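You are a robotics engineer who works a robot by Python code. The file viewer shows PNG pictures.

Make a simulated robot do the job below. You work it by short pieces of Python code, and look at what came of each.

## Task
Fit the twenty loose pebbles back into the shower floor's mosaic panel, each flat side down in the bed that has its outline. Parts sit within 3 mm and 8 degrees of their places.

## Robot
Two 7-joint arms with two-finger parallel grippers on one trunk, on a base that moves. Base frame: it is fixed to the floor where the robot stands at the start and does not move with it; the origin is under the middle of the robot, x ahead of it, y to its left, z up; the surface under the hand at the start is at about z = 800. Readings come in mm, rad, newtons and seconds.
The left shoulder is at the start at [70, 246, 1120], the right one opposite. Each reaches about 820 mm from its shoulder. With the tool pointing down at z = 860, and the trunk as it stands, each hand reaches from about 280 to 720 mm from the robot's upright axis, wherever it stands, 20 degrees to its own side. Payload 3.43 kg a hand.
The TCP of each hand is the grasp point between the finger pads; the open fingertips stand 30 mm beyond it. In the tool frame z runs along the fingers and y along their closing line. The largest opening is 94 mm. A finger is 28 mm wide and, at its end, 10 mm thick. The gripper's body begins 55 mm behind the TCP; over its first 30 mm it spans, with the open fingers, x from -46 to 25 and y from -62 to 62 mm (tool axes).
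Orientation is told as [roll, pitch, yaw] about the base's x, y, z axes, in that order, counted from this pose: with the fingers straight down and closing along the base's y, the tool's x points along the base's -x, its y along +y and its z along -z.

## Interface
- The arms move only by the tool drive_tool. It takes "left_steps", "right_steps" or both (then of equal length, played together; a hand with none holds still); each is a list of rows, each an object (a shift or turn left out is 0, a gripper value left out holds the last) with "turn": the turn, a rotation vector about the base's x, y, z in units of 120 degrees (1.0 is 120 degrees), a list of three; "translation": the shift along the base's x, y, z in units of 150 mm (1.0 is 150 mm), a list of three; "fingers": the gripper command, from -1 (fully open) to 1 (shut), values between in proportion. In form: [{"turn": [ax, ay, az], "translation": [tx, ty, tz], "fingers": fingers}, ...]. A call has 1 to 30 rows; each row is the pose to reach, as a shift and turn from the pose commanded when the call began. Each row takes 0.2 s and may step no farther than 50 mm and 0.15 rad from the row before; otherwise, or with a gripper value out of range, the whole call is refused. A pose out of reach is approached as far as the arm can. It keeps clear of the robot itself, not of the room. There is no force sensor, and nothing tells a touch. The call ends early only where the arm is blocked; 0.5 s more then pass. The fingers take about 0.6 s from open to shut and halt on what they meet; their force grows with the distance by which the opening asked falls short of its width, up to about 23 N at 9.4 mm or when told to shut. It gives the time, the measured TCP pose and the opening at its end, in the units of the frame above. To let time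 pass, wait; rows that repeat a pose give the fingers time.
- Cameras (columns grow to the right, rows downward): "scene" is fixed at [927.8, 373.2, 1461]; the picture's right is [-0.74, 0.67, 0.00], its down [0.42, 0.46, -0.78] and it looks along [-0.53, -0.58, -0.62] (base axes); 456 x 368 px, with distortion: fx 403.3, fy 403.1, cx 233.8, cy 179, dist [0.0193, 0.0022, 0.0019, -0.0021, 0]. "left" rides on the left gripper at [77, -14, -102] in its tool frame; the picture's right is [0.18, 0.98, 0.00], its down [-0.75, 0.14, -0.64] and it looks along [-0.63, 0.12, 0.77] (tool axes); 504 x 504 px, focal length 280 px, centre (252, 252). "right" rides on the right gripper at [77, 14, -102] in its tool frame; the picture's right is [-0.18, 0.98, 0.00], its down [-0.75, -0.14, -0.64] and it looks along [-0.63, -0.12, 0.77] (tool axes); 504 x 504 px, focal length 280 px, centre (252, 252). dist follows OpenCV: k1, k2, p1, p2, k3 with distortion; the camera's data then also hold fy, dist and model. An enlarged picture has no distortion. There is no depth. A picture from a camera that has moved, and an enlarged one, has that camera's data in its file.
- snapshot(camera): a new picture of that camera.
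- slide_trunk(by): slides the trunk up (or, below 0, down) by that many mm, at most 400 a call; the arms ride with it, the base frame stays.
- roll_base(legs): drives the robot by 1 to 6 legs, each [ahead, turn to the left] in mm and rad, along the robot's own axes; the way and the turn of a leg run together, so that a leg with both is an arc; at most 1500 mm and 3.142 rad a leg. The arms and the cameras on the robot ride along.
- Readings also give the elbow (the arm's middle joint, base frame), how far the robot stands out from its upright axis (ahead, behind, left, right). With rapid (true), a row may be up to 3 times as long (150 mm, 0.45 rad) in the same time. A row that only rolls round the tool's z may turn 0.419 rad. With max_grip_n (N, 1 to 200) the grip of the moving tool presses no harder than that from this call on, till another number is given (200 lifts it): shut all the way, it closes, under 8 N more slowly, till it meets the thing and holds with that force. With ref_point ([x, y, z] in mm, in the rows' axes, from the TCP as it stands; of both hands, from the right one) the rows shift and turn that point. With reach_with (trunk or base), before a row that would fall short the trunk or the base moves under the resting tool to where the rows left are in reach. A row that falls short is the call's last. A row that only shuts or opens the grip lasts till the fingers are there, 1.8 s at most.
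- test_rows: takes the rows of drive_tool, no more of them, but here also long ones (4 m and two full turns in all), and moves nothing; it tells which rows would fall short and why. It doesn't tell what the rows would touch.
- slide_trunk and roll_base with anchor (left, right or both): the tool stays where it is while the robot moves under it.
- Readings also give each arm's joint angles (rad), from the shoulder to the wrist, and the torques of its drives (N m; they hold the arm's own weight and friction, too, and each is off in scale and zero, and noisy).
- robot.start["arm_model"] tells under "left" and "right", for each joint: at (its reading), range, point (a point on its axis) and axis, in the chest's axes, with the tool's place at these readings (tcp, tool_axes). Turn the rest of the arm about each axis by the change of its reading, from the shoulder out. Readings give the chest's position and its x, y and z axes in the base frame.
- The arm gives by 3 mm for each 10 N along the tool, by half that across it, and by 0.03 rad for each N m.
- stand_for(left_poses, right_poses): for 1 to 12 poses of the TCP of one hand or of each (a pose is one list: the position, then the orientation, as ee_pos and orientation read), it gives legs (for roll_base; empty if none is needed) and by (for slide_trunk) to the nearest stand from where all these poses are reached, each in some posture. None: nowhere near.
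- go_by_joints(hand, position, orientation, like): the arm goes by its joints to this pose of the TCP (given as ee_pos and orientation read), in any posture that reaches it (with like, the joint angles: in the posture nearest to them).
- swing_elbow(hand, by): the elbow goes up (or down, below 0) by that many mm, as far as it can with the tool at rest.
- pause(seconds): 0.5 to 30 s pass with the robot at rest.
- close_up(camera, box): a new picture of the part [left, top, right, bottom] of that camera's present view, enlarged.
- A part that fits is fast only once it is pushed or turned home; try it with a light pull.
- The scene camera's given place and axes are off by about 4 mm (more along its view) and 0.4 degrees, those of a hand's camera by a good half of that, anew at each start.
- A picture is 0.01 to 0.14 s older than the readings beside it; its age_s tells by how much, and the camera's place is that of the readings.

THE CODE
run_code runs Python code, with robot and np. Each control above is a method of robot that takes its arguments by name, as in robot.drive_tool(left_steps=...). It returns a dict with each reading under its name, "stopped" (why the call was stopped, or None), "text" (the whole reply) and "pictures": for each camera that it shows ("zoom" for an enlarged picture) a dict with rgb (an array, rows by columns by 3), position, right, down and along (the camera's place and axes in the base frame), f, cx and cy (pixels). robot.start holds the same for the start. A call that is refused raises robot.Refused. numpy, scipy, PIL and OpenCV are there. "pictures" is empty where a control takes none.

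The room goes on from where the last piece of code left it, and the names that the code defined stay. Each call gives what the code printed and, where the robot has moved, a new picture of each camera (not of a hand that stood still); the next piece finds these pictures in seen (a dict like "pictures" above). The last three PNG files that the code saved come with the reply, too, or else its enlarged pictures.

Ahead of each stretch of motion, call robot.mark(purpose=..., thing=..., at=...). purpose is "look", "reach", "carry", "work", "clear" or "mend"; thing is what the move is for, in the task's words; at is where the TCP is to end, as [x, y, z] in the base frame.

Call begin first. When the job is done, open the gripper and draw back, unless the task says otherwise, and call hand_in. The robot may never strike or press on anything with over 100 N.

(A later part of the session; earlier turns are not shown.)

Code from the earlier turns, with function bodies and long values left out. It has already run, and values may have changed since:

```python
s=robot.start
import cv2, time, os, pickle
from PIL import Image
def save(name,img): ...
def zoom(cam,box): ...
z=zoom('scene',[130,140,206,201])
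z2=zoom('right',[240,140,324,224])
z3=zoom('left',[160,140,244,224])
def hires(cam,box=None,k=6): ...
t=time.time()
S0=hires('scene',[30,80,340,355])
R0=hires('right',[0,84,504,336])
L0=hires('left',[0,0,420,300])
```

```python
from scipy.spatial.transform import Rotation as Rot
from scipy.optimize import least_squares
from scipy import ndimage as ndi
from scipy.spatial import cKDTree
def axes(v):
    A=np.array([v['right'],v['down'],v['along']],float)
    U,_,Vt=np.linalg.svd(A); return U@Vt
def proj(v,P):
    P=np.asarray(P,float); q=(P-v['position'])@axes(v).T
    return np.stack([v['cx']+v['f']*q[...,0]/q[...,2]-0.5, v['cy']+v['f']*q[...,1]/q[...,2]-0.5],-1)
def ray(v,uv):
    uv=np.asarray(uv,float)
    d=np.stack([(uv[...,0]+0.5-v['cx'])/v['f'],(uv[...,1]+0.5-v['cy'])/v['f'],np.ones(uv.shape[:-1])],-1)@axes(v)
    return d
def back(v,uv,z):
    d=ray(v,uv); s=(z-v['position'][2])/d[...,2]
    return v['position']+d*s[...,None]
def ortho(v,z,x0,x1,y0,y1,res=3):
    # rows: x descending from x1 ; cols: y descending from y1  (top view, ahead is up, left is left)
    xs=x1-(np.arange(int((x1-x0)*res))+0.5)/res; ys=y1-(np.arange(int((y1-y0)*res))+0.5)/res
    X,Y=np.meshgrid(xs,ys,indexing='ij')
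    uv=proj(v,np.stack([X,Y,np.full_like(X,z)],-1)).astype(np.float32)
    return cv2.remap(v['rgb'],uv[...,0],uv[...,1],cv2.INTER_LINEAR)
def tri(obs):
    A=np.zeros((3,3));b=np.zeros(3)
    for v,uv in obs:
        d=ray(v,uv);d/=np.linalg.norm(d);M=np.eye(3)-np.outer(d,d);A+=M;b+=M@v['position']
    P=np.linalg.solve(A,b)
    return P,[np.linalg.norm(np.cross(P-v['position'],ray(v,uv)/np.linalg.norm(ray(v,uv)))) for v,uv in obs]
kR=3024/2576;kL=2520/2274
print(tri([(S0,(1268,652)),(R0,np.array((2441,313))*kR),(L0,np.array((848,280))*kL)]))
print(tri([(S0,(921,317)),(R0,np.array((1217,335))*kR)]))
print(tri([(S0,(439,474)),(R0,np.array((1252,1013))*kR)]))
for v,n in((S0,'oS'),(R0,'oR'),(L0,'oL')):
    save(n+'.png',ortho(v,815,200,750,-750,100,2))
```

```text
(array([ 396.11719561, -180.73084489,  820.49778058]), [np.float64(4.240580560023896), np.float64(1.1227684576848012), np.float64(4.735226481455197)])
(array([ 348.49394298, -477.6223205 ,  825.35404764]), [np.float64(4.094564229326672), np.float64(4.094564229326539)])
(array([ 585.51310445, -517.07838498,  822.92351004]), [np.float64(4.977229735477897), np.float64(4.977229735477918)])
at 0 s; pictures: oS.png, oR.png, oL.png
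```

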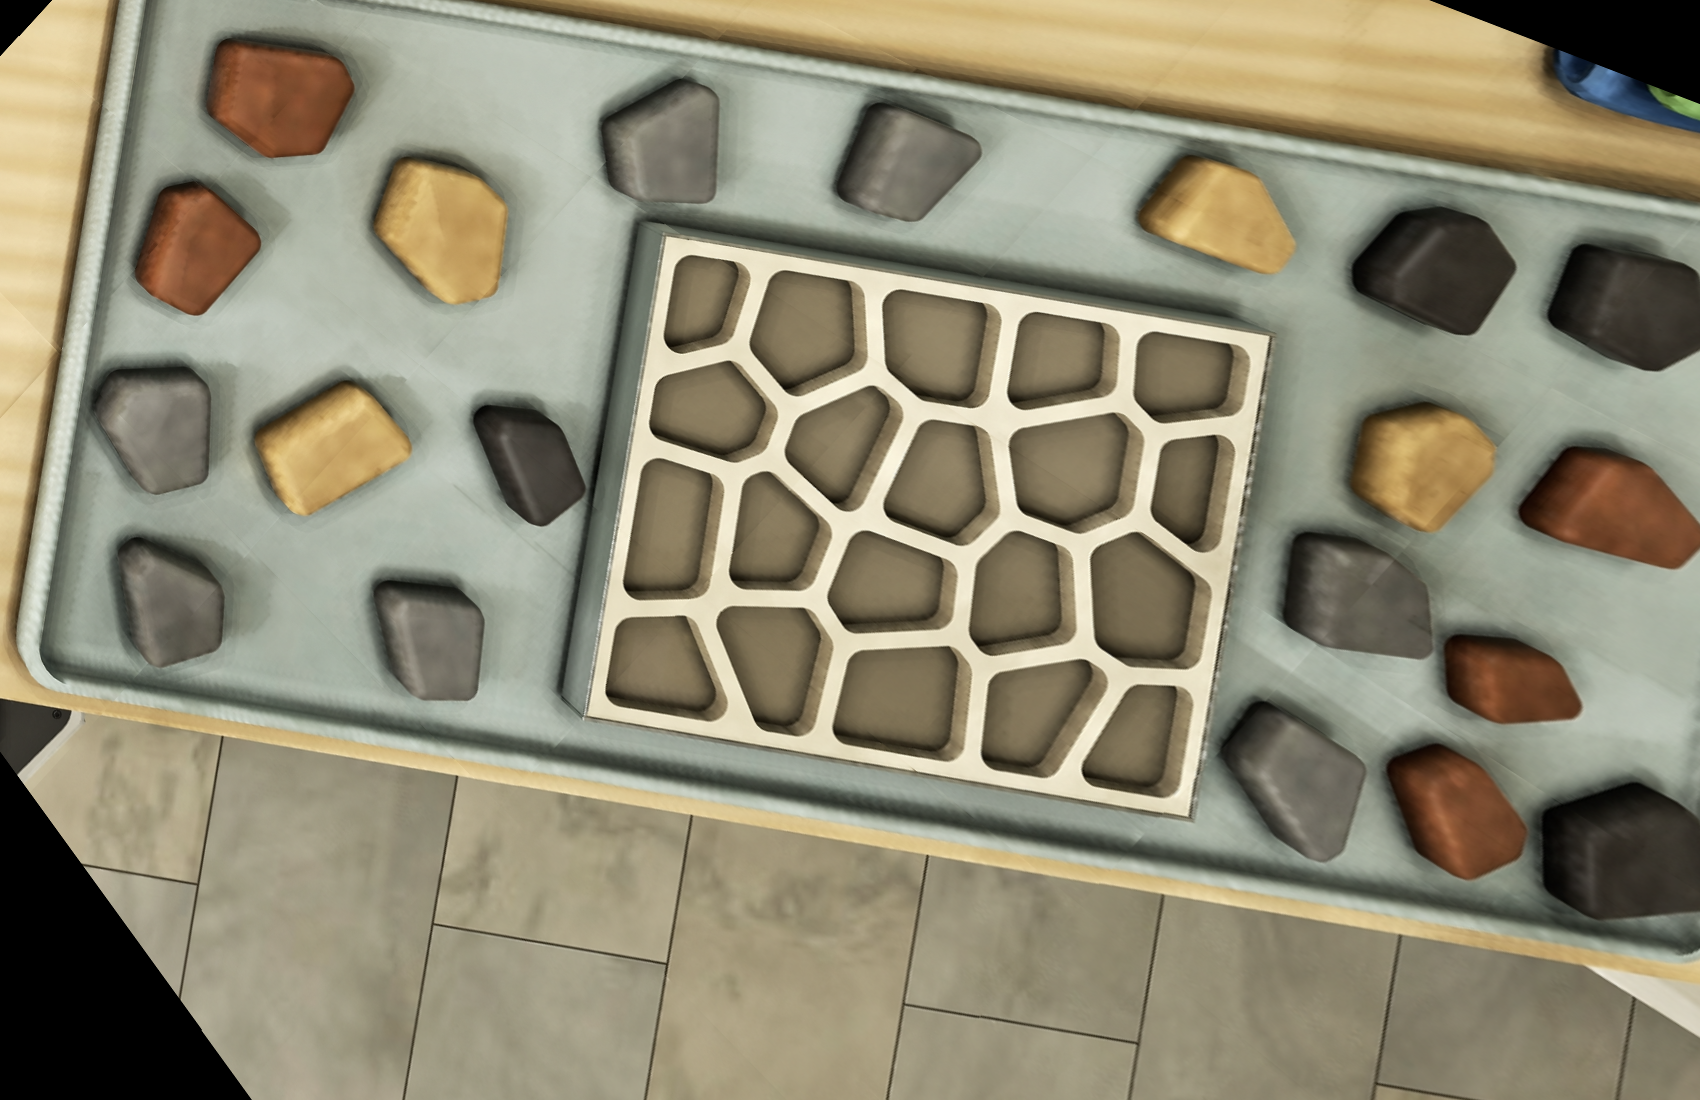

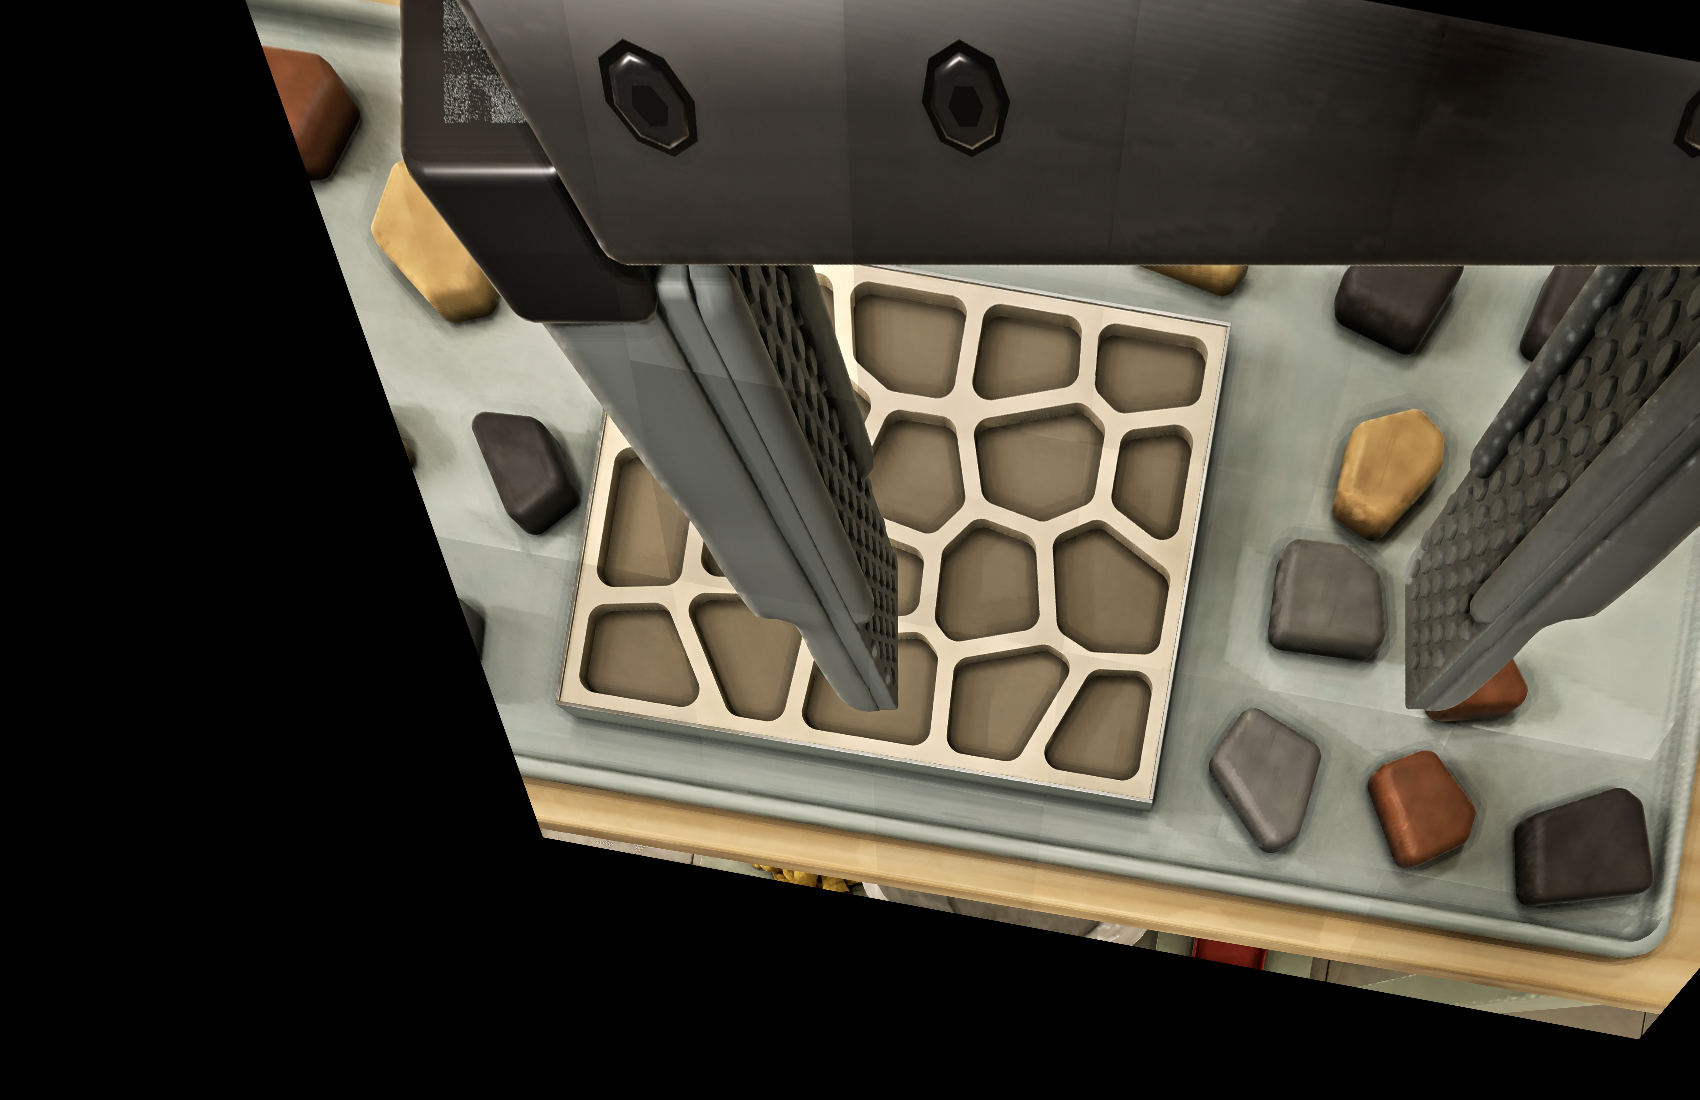

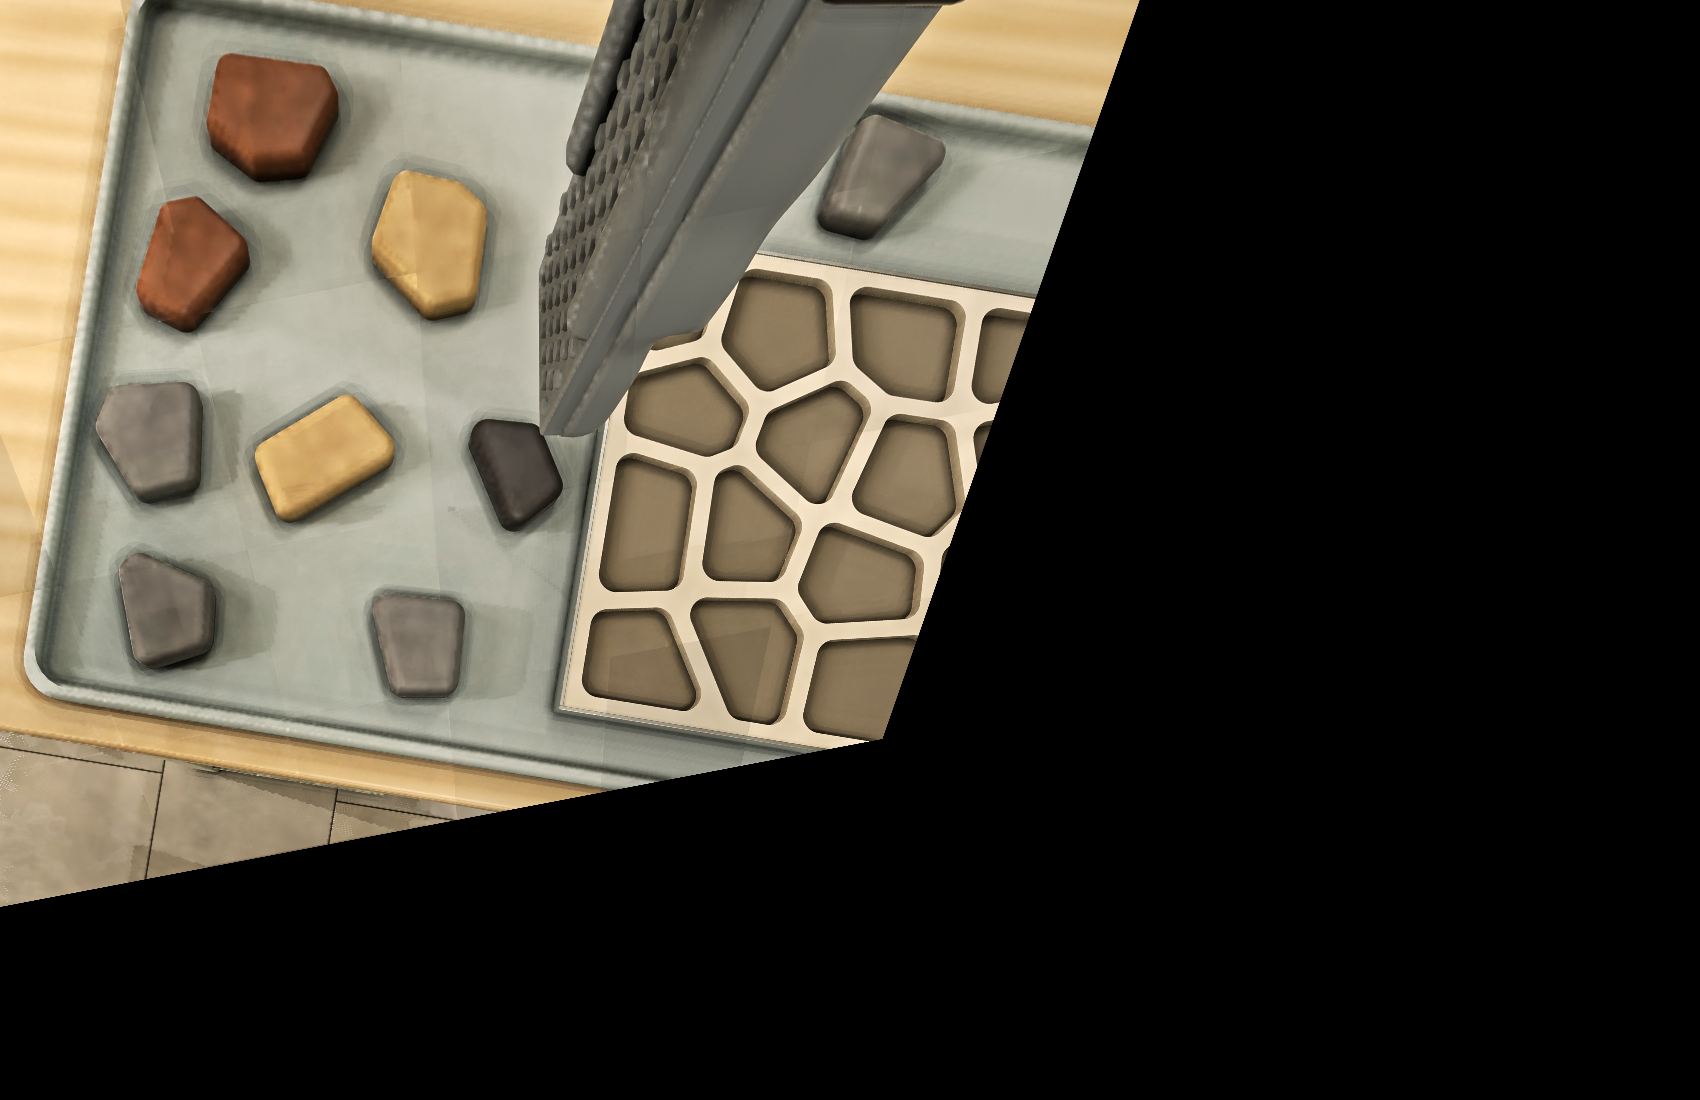

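```python
try:
    import skimage; print('skimage',skimage.__version__)
except Exception as e: print(e)
try:
    import matplotlib; print('mpl',matplotlib.__version__)
except Exception as e: print(e)
print(cv2.__version__, os.cpu_count())
def grout_mask(v):
    im=cv2.GaussianBlur(v['rgb'],(0,0),0.8).astype(float)
    return (im[...,0]>195)&(im[...,1]>180)&(im[...,2]>150)&(im[...,0]-im[...,2]>12)
for v,n in((S0,'mS'),(R0,'mR'),(L0,'mL')):
    m=grout_mask(v); im=v['rgb'].copy(); im[m]=(im[m]*0.5+np.array([0,0,127])).astype(np.uint8)
    if n=='mS': im=im[280:940,400:1300]
    if n=='mR': im=im[330:1230,1400:2900]
    if n=='mL': im=im[0:1260,0:1000]
    save(n+'.png',im)
```

```text
No module named 'skimage'
No module named 'matplotlib'
4.12.0 2
at 0 s; pictures: mS.png, mR.png, mL.png
```

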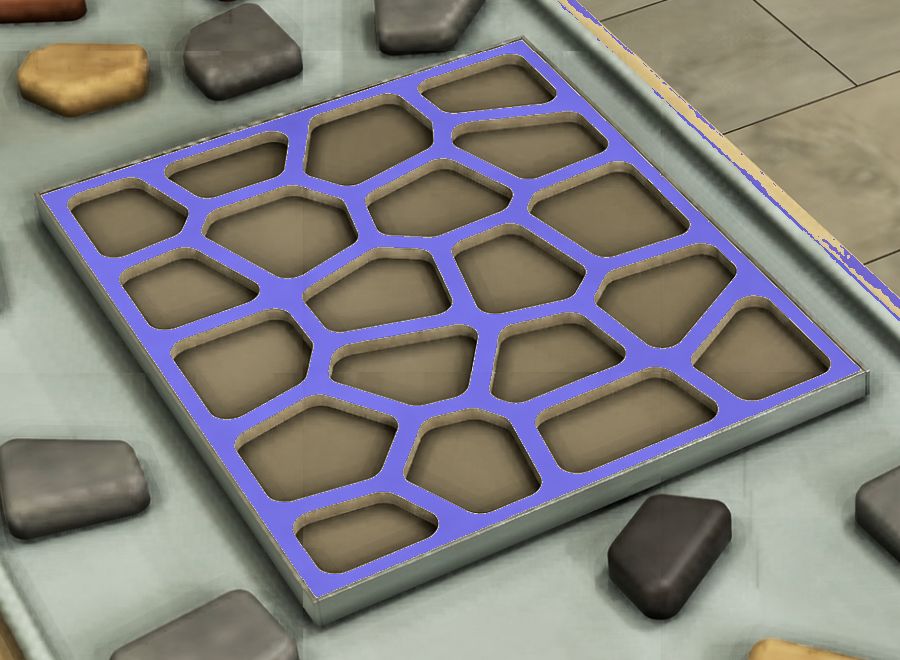

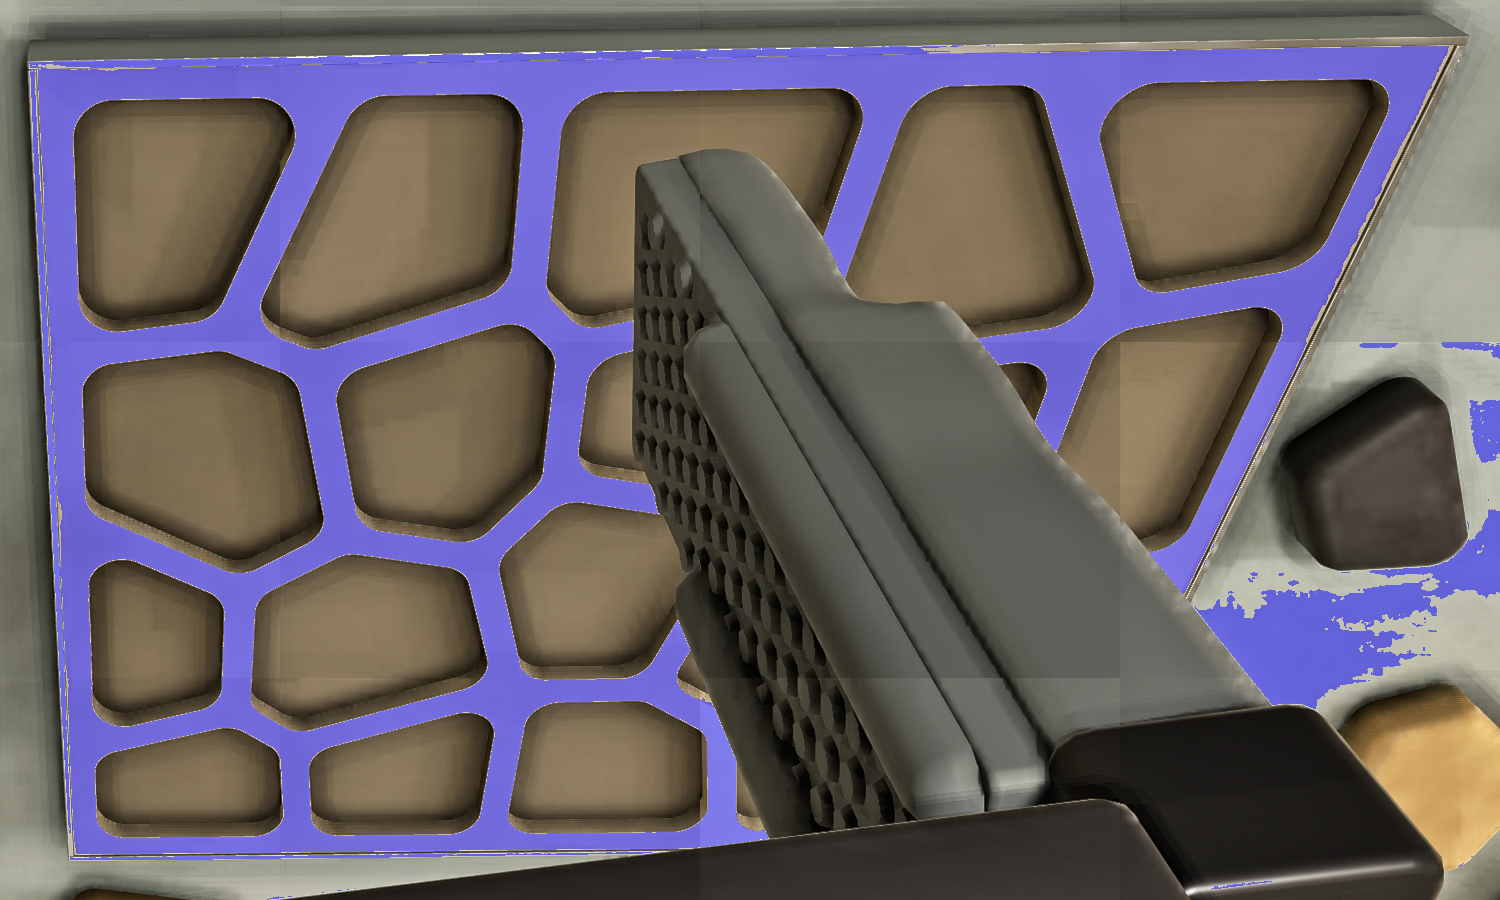

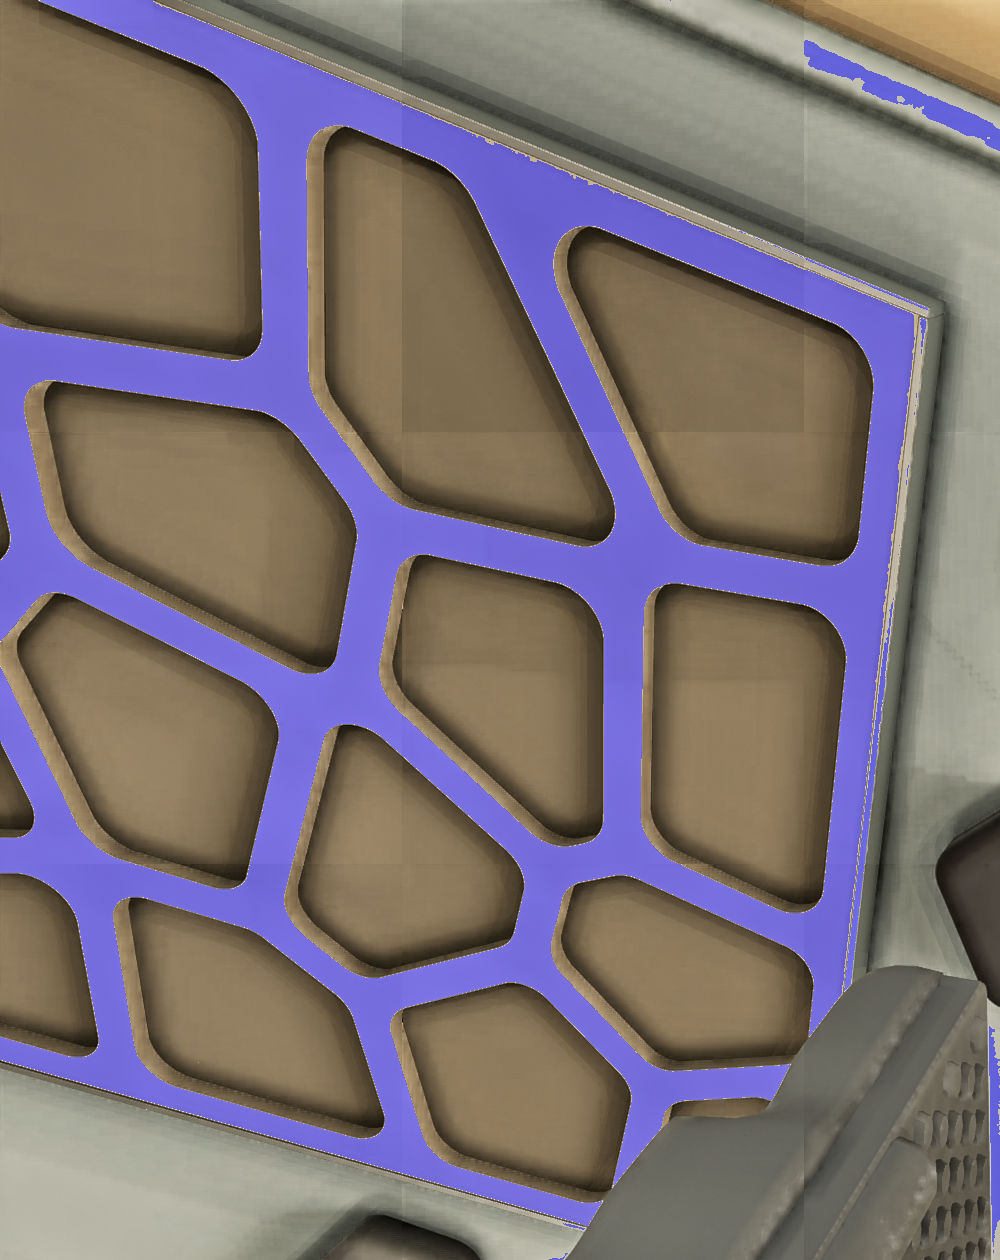

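```python
def resample(c,step):
    c=np.vstack([c,c[:1]]); d=np.r_[0,np.cumsum(np.linalg.norm(np.diff(c,axis=0),axis=1))]
    n=max(12,int(d[-1]/step)); t=np.linspace(0,d[-1],n,endpoint=False)
    return np.stack([np.interp(t,d,c[:,0]),np.interp(t,d,c[:,1])],1)
def parea(c): return 0.5*np.sum(c[:,0]*np.roll(c[:,1],-1)-c[:,1]*np.roll(c[:,0],-1))
def pcent(c):
    x,y=c[:,0],c[:,1];x1,y1=np.roll(x,-1),np.roll(y,-1);w=x*y1-x1*y
    return np.array([np.sum((x+x1)*w),np.sum((y+y1)*w)])/(3*np.sum(w))
def normals(c):
    t=np.roll(c,-1,0)-np.roll(c,1,0); t/=np.linalg.norm(t,axis=1)[:,None]+1e-12
    n=np.stack([t[:,1],-t[:,0]],1)
    return n if parea(c)>0 else -n
def bed_contours(v):
    m=grout_mask(v)
    g=v['rgb'].astype(np.float32).mean(2)
    lab,n=ndi.label(~m); out=[]
    for i,sl in enumerate(ndi.find_objects(lab),1):
        h,w=sl[0].stop-sl[0].start,sl[1].stop-sl[1].start
        if h<40 or w<40 or h>900 or w>900: continue
        if sl[0].start==0 or sl[1].start==0 or sl[0].stop==m.shape[0] or sl[1].stop==m.shape[1]: continue
        mm=(lab[sl]==i).astype(np.uint8)
        c=max(cv2.findContours(mm,cv2.RETR_EXTERNAL,cv2.CHAIN_APPROX_NONE)[0],key=len)
        if cv2.contourArea(c)<0.97*cv2.contourArea(cv2.convexHull(c)) or cv2.contourArea(c)<2500: continue
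        c=c[:,0].astype(float)+[sl[1].start,sl[0].start]
        c=ndi.gaussian_filter1d(c,2,axis=0,mode='wrap'); c=resample(c,3); nn=normals(c)
        s=np.arange(-4,4.01,0.25); P=c[:,None]+nn[:,None]*s[None,:,None]
        pr=ndi.map_coordinates(g,[P[...,1],P[...,0]],order=1); d=np.clip(np.gradient(pr,axis=1),0,None)**2
        off=(d*s).sum(1)/(d.sum(1)+1e-9)
        out.append(c+nn*off[:,None])
    return out
for v in(S0,R0,L0): v['bc']=bed_contours(v); print(len(v['bc']))
ZP=822.
cS=[back(S0,c,ZP)[:,:2] for c in S0['bc']]
# number the beds by rows of the panel
e1=np.array([0.985,-0.17]);e2=np.array([0.17,0.985])
cc=np.array([pcent(c) for c in cS]); o=np.argsort(-(cc@e1)); order=[]
for r in range(4):
    row=o[5*r:5*r+5]; order+=list(row[np.argsort(-(cc[row]@e2))])
S0['beds']={k:S0['bc'][i] for k,i in enumerate(order)}
bc0=cc[order]; print(np.round(bc0,1))
for v in(R0,L0):
    v['beds']={}
    for c in v['bc']:
        p=pcent(back(v,c,ZP)[:,:2]); d=np.linalg.norm(bc0-p,axis=1)
        if d.min()<20: v['beds'][int(d.argmin())]=c; print(v['cam'],d.argmin(),np.round(p-bc0[d.argmin()],1))
```

```text
20
10
7
[[ 602.  -245.6]
 [ 588.2 -297.9]
 [ 580.6 -362.6]
 [ 573.2 -422.4]
 [ 565.  -485.2]
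 [ 548.  -250.1]
 [ 531.9 -315. ]
 [ 512.8 -365. ]
 [ 519.1 -430. ]
 [ 509.9 -487.6]
 [ 488.5 -230.1]
 [ 485.8 -281.1]
 [ 461.5 -338.1]
 [ 456.9 -403. ]
 [ 452.7 -464.7]
 [ 420.8 -225.6]
 [ 423.6 -281.9]
 [ 404.7 -345.1]
 [ 398.1 -410.9]
 [ 384.5 -462.3]]
right 15 [-2.5  2.8]
right 18 [-1.5  8.8]
right 19 [-1.  10.8]
right 13 [-3.1  8.4]
right 14 [-2.8 10.8]
right 8 [-4.8  9.4]
right 9 [-4.5 11.7]
right 2 [-6.4  7. ]
right 3 [-6.3  9.1]
right 4 [-6.1 11.6]
left 16 [-1.9 10.3]
left 15 [-2.2  8.5]
left 12 [-2.5 12.4]
left 11 [-3.3 10.5]
left 10 [-3.9  8.9]
left 6 [-4.5 11.8]
left 2 [-5.7 13.8]
at 0 s; pictures: none, as the robot has not moved
```

```python
def corr(v,d):
    """view with correction d (3 shift in cam axes mm, 3 rotvec in cam axes)"""
    A=axes(v); w=dict(v); w['position']=v['position']+d[:3]@A
    A2=Rot.from_rotvec(d[3:6]).as_matrix().T@A
    w['right'],w['down'],w['along']=A2
    return w
def sdist(poly,pts):
    """signed distance of pts to a dense closed polygon (outside +)"""
    n=normals(poly); i=cKDTree(poly).query(pts)[1]
    return np.sum((pts-poly[i])*n[i],1)
def smooth(c,s=1.5): return ndi.gaussian_filter1d(c,s,axis=0,mode='wrap')
def res0(x,raw=False):
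    s=corr(S0,x[0:6]);r=corr(R0,x[6:12]);l=corr(L0,x[12:18]);z=x[18]
    ref={k:smooth(back(s,c,z)[:,:2],1) for k,c in S0['beds'].items()}
    out=[]
    for v in(r,l):
        for k,c in v['beds'].items():
            out.append(sdist(ref[k],back(v,c[::6],z)[:,:2]))
    out=np.concatenate(out)
    if raw: return out
    sig=np.r_[3,3,5,[0.005]*3,[1.7]*3,[0.003]*3,[1.7]*3,[0.003]*3]
    return np.r_[out/0.3,x[:18]/sig]
x0=np.zeros(19);x0[18]=822
sol=least_squares(res0,x0,x_scale=np.r_[[1]*3,[.002]*3,[1]*3,[.002]*3,[1]*3,[.002]*3,1],diff_step=None)
X0=sol.x; np.set_printoptions(suppress=True,precision=4,linewidth=160)
print(X0[:18].reshape(3,6),X0[18]); r=res0(X0,True); print(r.mean(),r.std(),len(r))
print(np.sqrt(np.diag(np.linalg.inv(sol.jac.T@sol.jac))))
```

```text
[[-0.9478  1.9897  6.5119 -0.0054  0.004  -0.0046]
 [ 0.2988  0.6443 -0.6671 -0.0009 -0.0019 -0.0037]
 [ 0.1017 -0.1242 -0.1613 -0.0046 -0.0022 -0.0008]] 816.1276610584102
0.057925651725241396 0.1295881853276488 748
[1.7736 1.6762 3.4532 0.0004 0.0014 0.0011 1.5055 1.2603 1.1822 0.0008 0.0013 0.0013 1.2559 1.2118 1.1679 0.001  0.0015 0.0015 1.8725]
at 0 s; pictures: none, as the robot has not moved
```

```python
S=corr(S0,X0[:6]);R=corr(R0,X0[6:12]);L=corr(L0,X0[12:18]);ZP=X0[18]
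BED={}
for k in range(20):
    ref=resample(smooth(back(S,S0['beds'][k],ZP)[:,:2],1),0.7)
    if parea(ref)<0: ref=ref[::-1]
    n=normals(ref); acc=np.zeros(len(ref)); w=np.ones(len(ref))*0.6
    for v in(R,L):
        if k in v['beds']:
            o=resample(smooth(back(v,v['beds'][k],ZP)[:,:2],1),0.3)
            acc+=-sdist(o,ref); w+=1
    BED[k]=resample(smooth(ref+n*(acc/w)[:,None],1),0.7)
    print(k,np.round(pcent(BED[k]),1),round(parea(BED[k])))
allg=[]
for a in range(20):
    for b in range(a+1,20):
        d=cKDTree(BED[a]).query(BED[b])[0].min()
        if d<14: allg.append(round(d,1))
print('grout',sorted(allg))
def crop(v,P,r=45,k=1.0):
    uv=proj(v,np.array(P,float)); d=np.dot(np.array(P)-v['position'],v['along']); h=r*v['f']/d
    M=np.array([[1,0,-(uv[0]-h)],[0,1,-(uv[1]-h)]])*(k)
    return cv2.warpAffine(v['rgb'],M,(int(2*h*k),int(2*h*k)),flags=cv2.INTER_CUBIC)
save('a.png',cv2.resize(S0['rgb'][600:1000,650:1300],None,fx=2.5,fy=2.5,interpolation=cv2.INTER_CUBIC))
save('b.png',cv2.resize(S0['rgb'][880:1460,730:1660],None,fx=2,fy=2,interpolation=cv2.INTER_CUBIC))
save('c.png',cv2.resize(S0['rgb'][80:640,140:920],None,fx=2.4,fy=2.4,interpolation=cv2.INTER_CUBIC))
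```

```text
0 [ 601.7 -239.6] 1552
1 [ 588.1 -291.1] 2718
2 [ 580.8 -354.7] 2687
3 [ 573.8 -413.5] 2113
4 [ 565.9 -475. ] 2073
5 [ 548. -244.] 2284
6 [ 532.4 -308. ] 2249
7 [ 513.6 -357.2] 2558
8 [ 520.1 -421. ] 3047
9 [ 511.3 -477.4] 1781
10 [ 488.7 -224.4] 2709
11 [ 486.5 -274.7] 2153
12 [ 462.5 -330.7] 2445
13 [ 458.4 -394.6] 2588
14 [ 454.6 -455. ] 3095
15 [ 421.5 -220. ] 2380
16 [ 424.6 -275.5] 2656
17 [ 406.2 -337.7] 3165
18 [ 400.  -402.3] 2594
19 [ 386.9 -452.7] 2186
grout [np.float64(8.1), np.float64(8.1), np.float64(8.2), np.float64(8.2), np.float64(8.2), np.float64(8.2), np.float64(8.2), np.float64(8.2), np.float64(8.2), np.float64(8.2), np.float64(8.2), np.float64(8.2), np.float64(8.2), np.float64(8.2), np.float64(8.2), np.float64(8.3), np.float64(8.3), np.float64(8.3), np.float64(8.3), np.float64(8.3), np.float64(8.3), np.float64(8.3), np.float64(8.3), np.float64(8.3), np.float64(8.3), np.float64(8.3), np.float64(8.3), np.float64(8.3), np.float64(8.3), np.float64(8.3), np.float64(8.3), np.float64(8.3), np.float64(8.3), np.float64(8.3), np.float64(8.3), np.float64(8.3), np.float64(8.3), np.float64(8.4), np.float64(8.4), np.float64(8.4), np.float64(10.8), np.float64(12.2)]
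at 0 s; pictures: a.png, b.png, c.png
```

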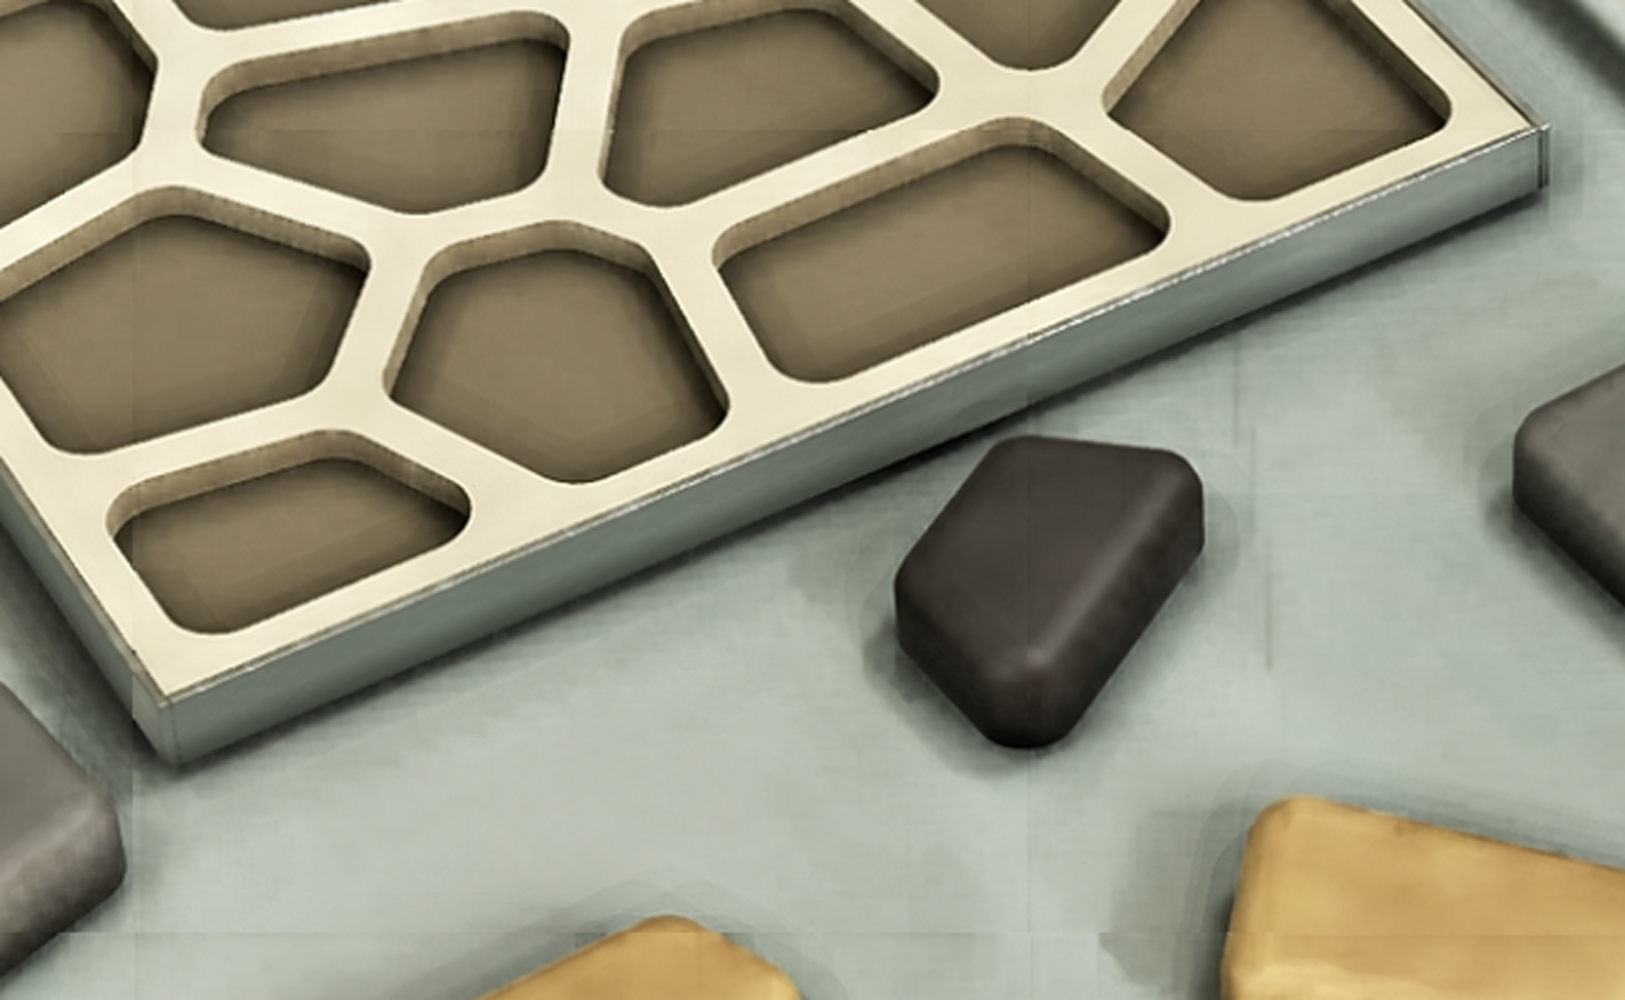

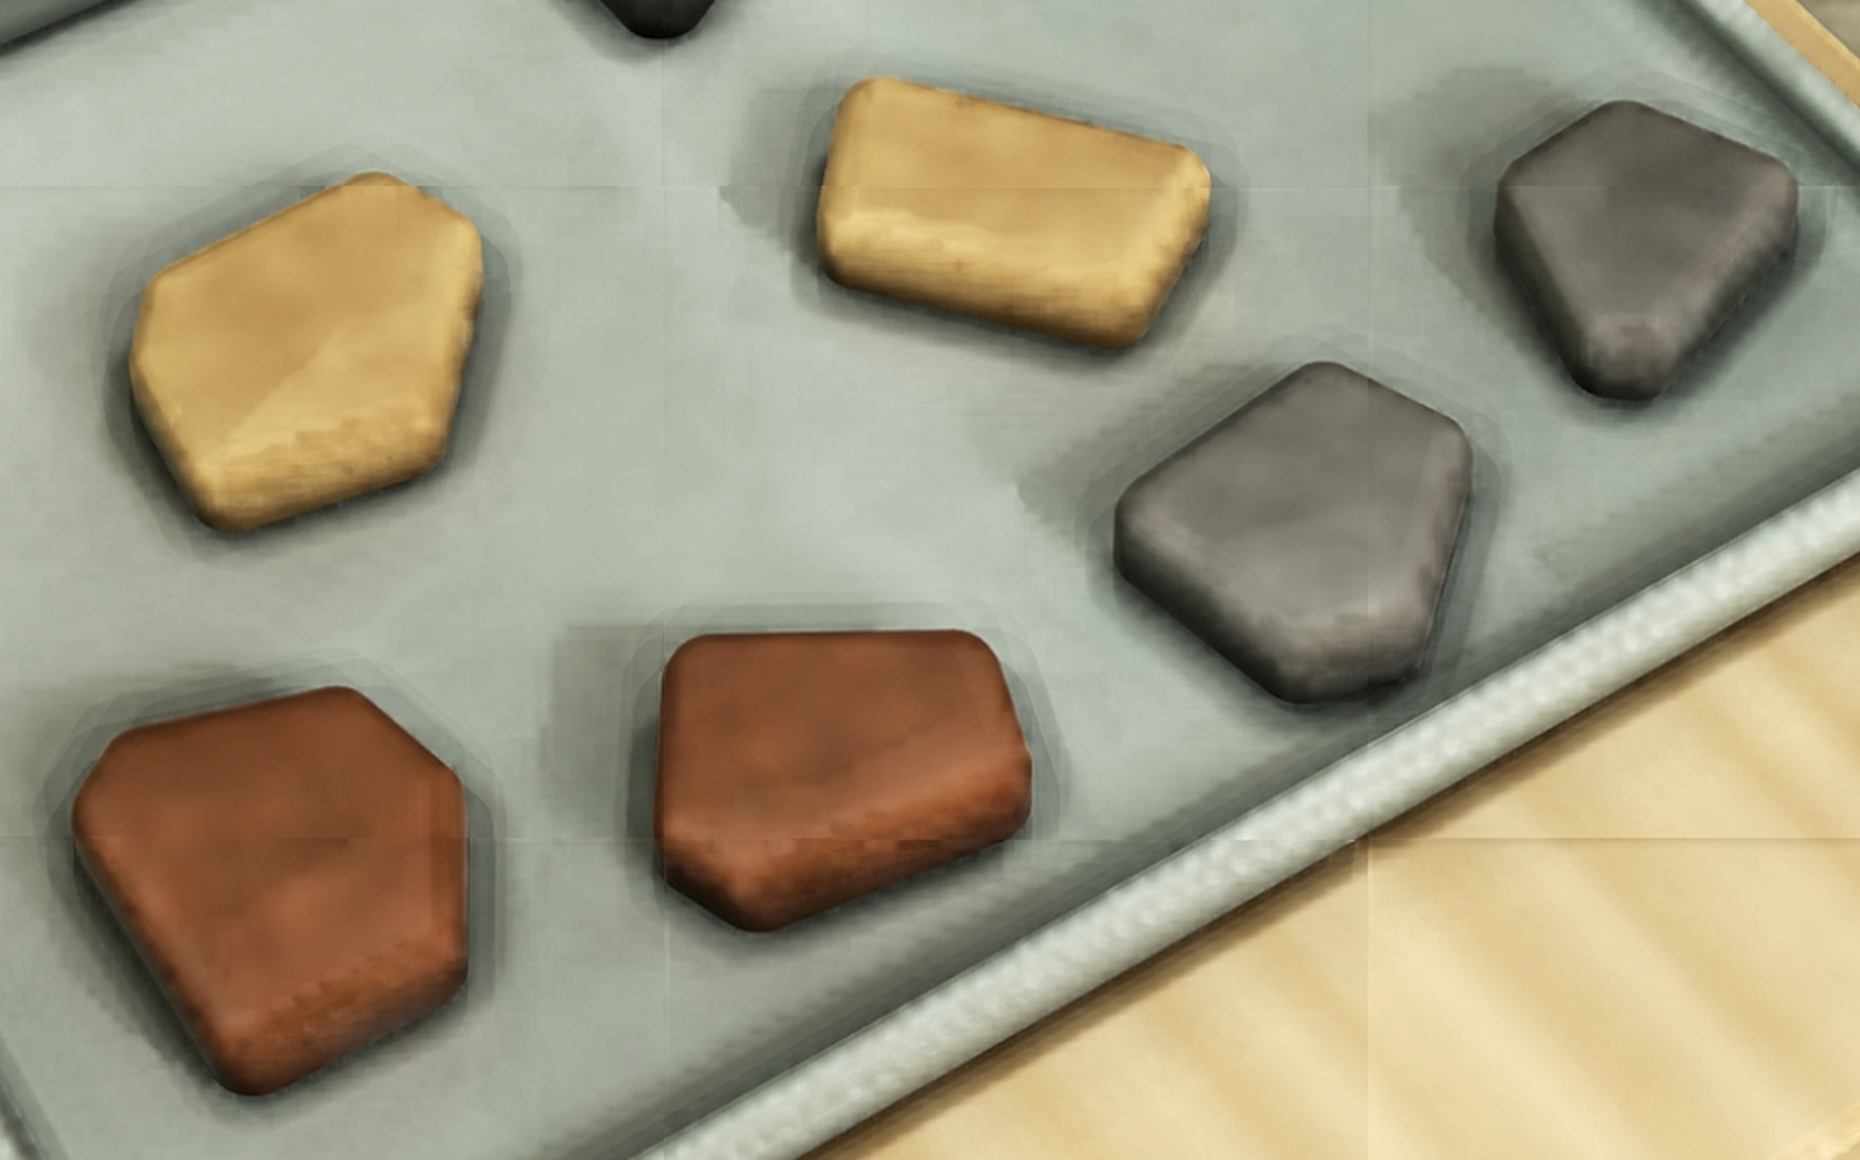

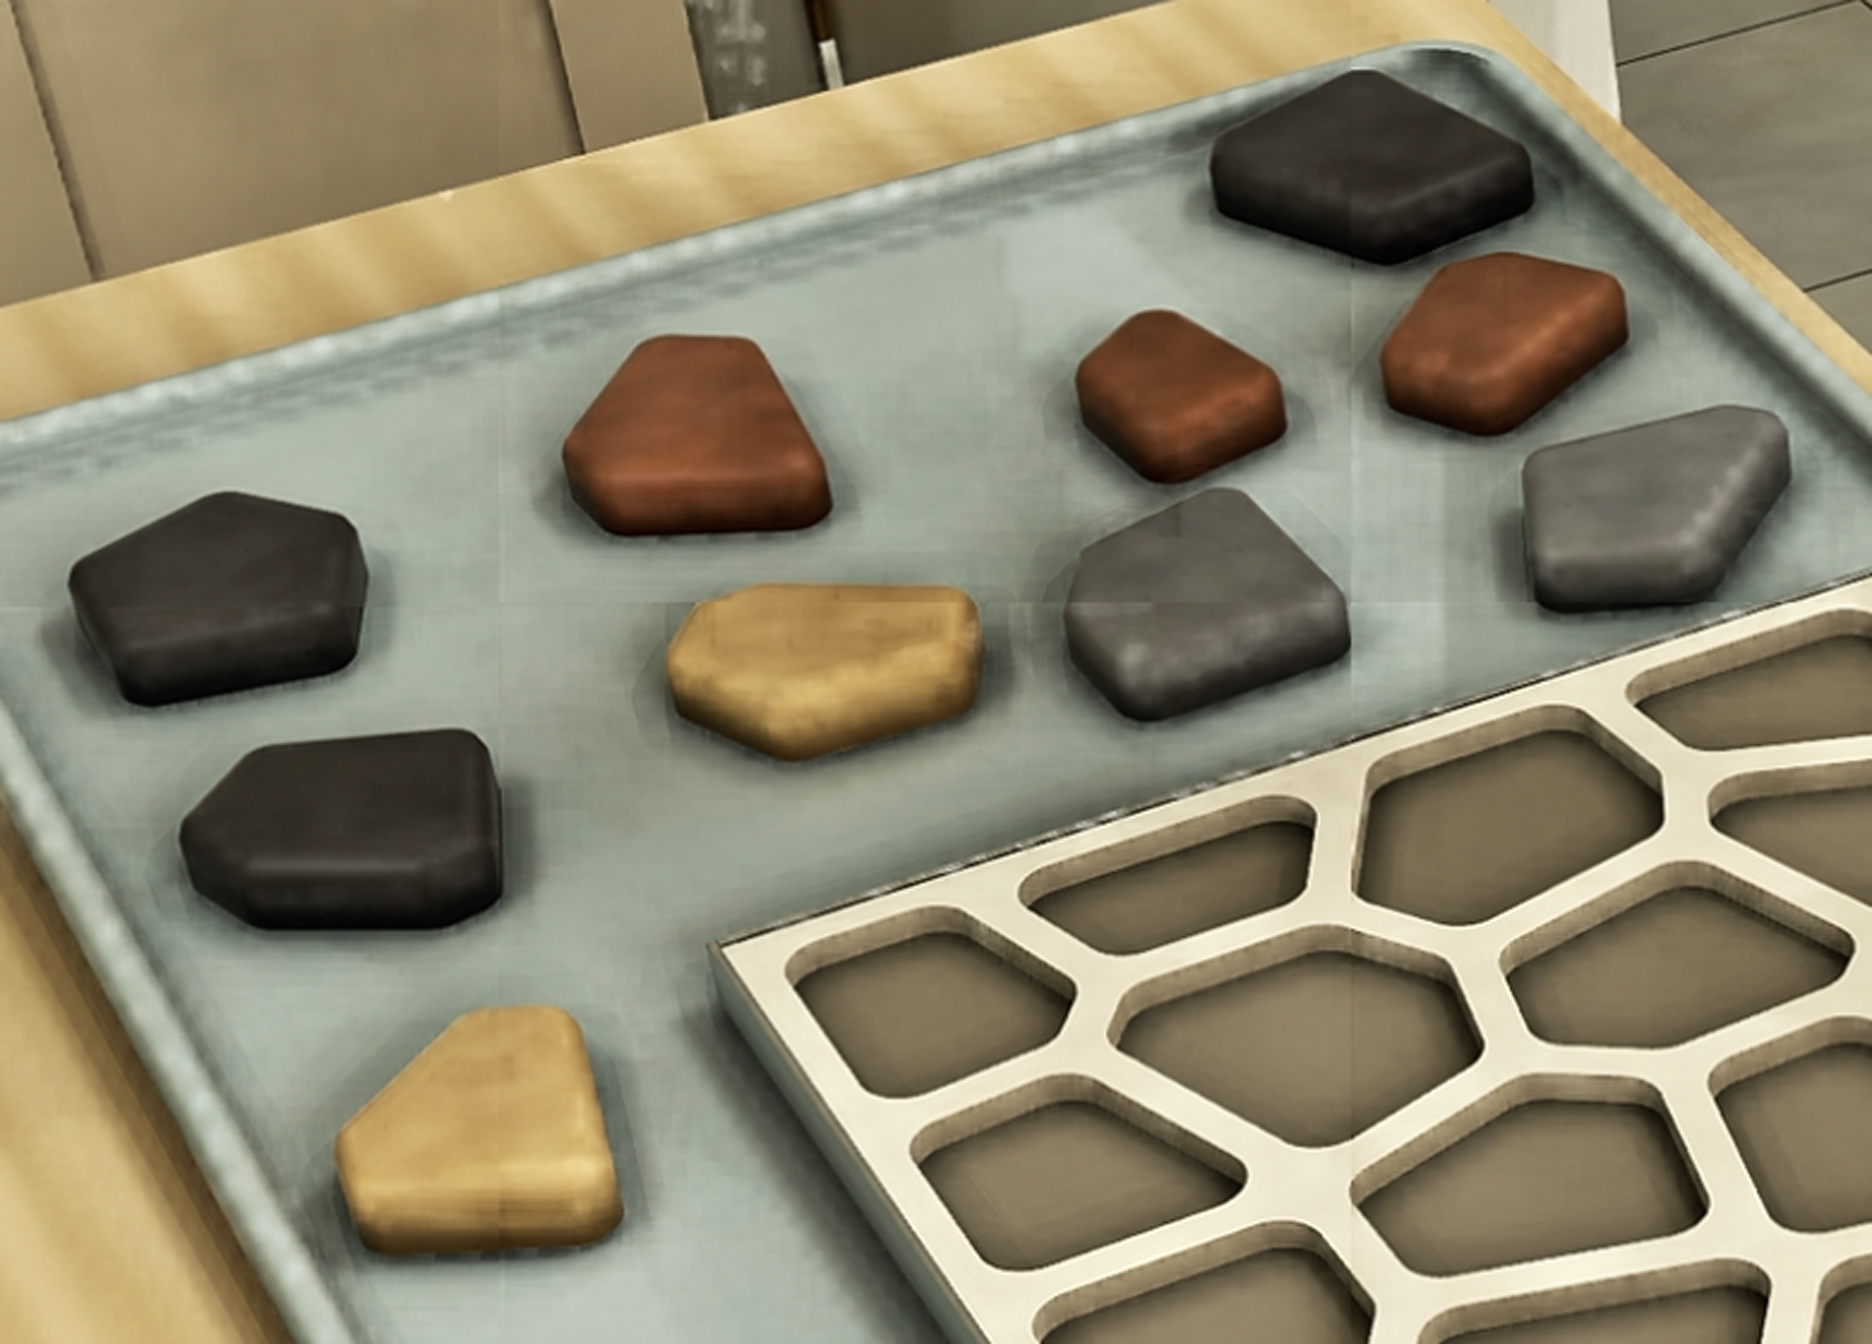

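```python
seedS=[(712,150),(767,222),(632,245),(430,262),(232,330),(283,425),(483,358),(643,333),(830,293),(340,555),(472,767),(605,938),(1068,835),(1326,792),(1237,985),(1553,1003),(1378,1147),(885,1055),(1150,1268),(865,1322)]
def chroma(v,s=1.2):
    im=cv2.GaussianBlur(v['rgb'].astype(np.float32),(0,0),s)
    return (im[...,0]-im[...,1])/(im[...,0]+im[...,1]+20)
ch=chroma(S0)
save('a.png',np.clip(128+ch*2500,0,255)[60:1500,100:1750])
P0=np.array([back(S,np.array(s,float),812)[:2] for s in seedS]); print(np.round(P0))
ch=chroma(R0); save('b.png',cv2.resize(np.clip(128+ch*2500,0,255),None,fx=.5,fy=.5))
```

```text
[[ 329. -693.]
 [ 350. -609.]
 [ 414. -635.]
 [ 499. -688.]
 [ 601. -694.]
 [ 619. -603.]
 [ 523. -592.]
 [ 455. -560.]
 [ 366. -530.]
 [ 645. -495.]
 [ 669. -338.]
 [ 678. -226.]
 [ 522. -155.]
 [ 435. -108.]
 [ 526.  -58.]
 [ 450.   22.]
 [ 540.   25.]
 [ 637. -115.]
 [ 626.   11.]
 [ 704.  -33.]]
at 0 s; pictures: a.png, b.png
```

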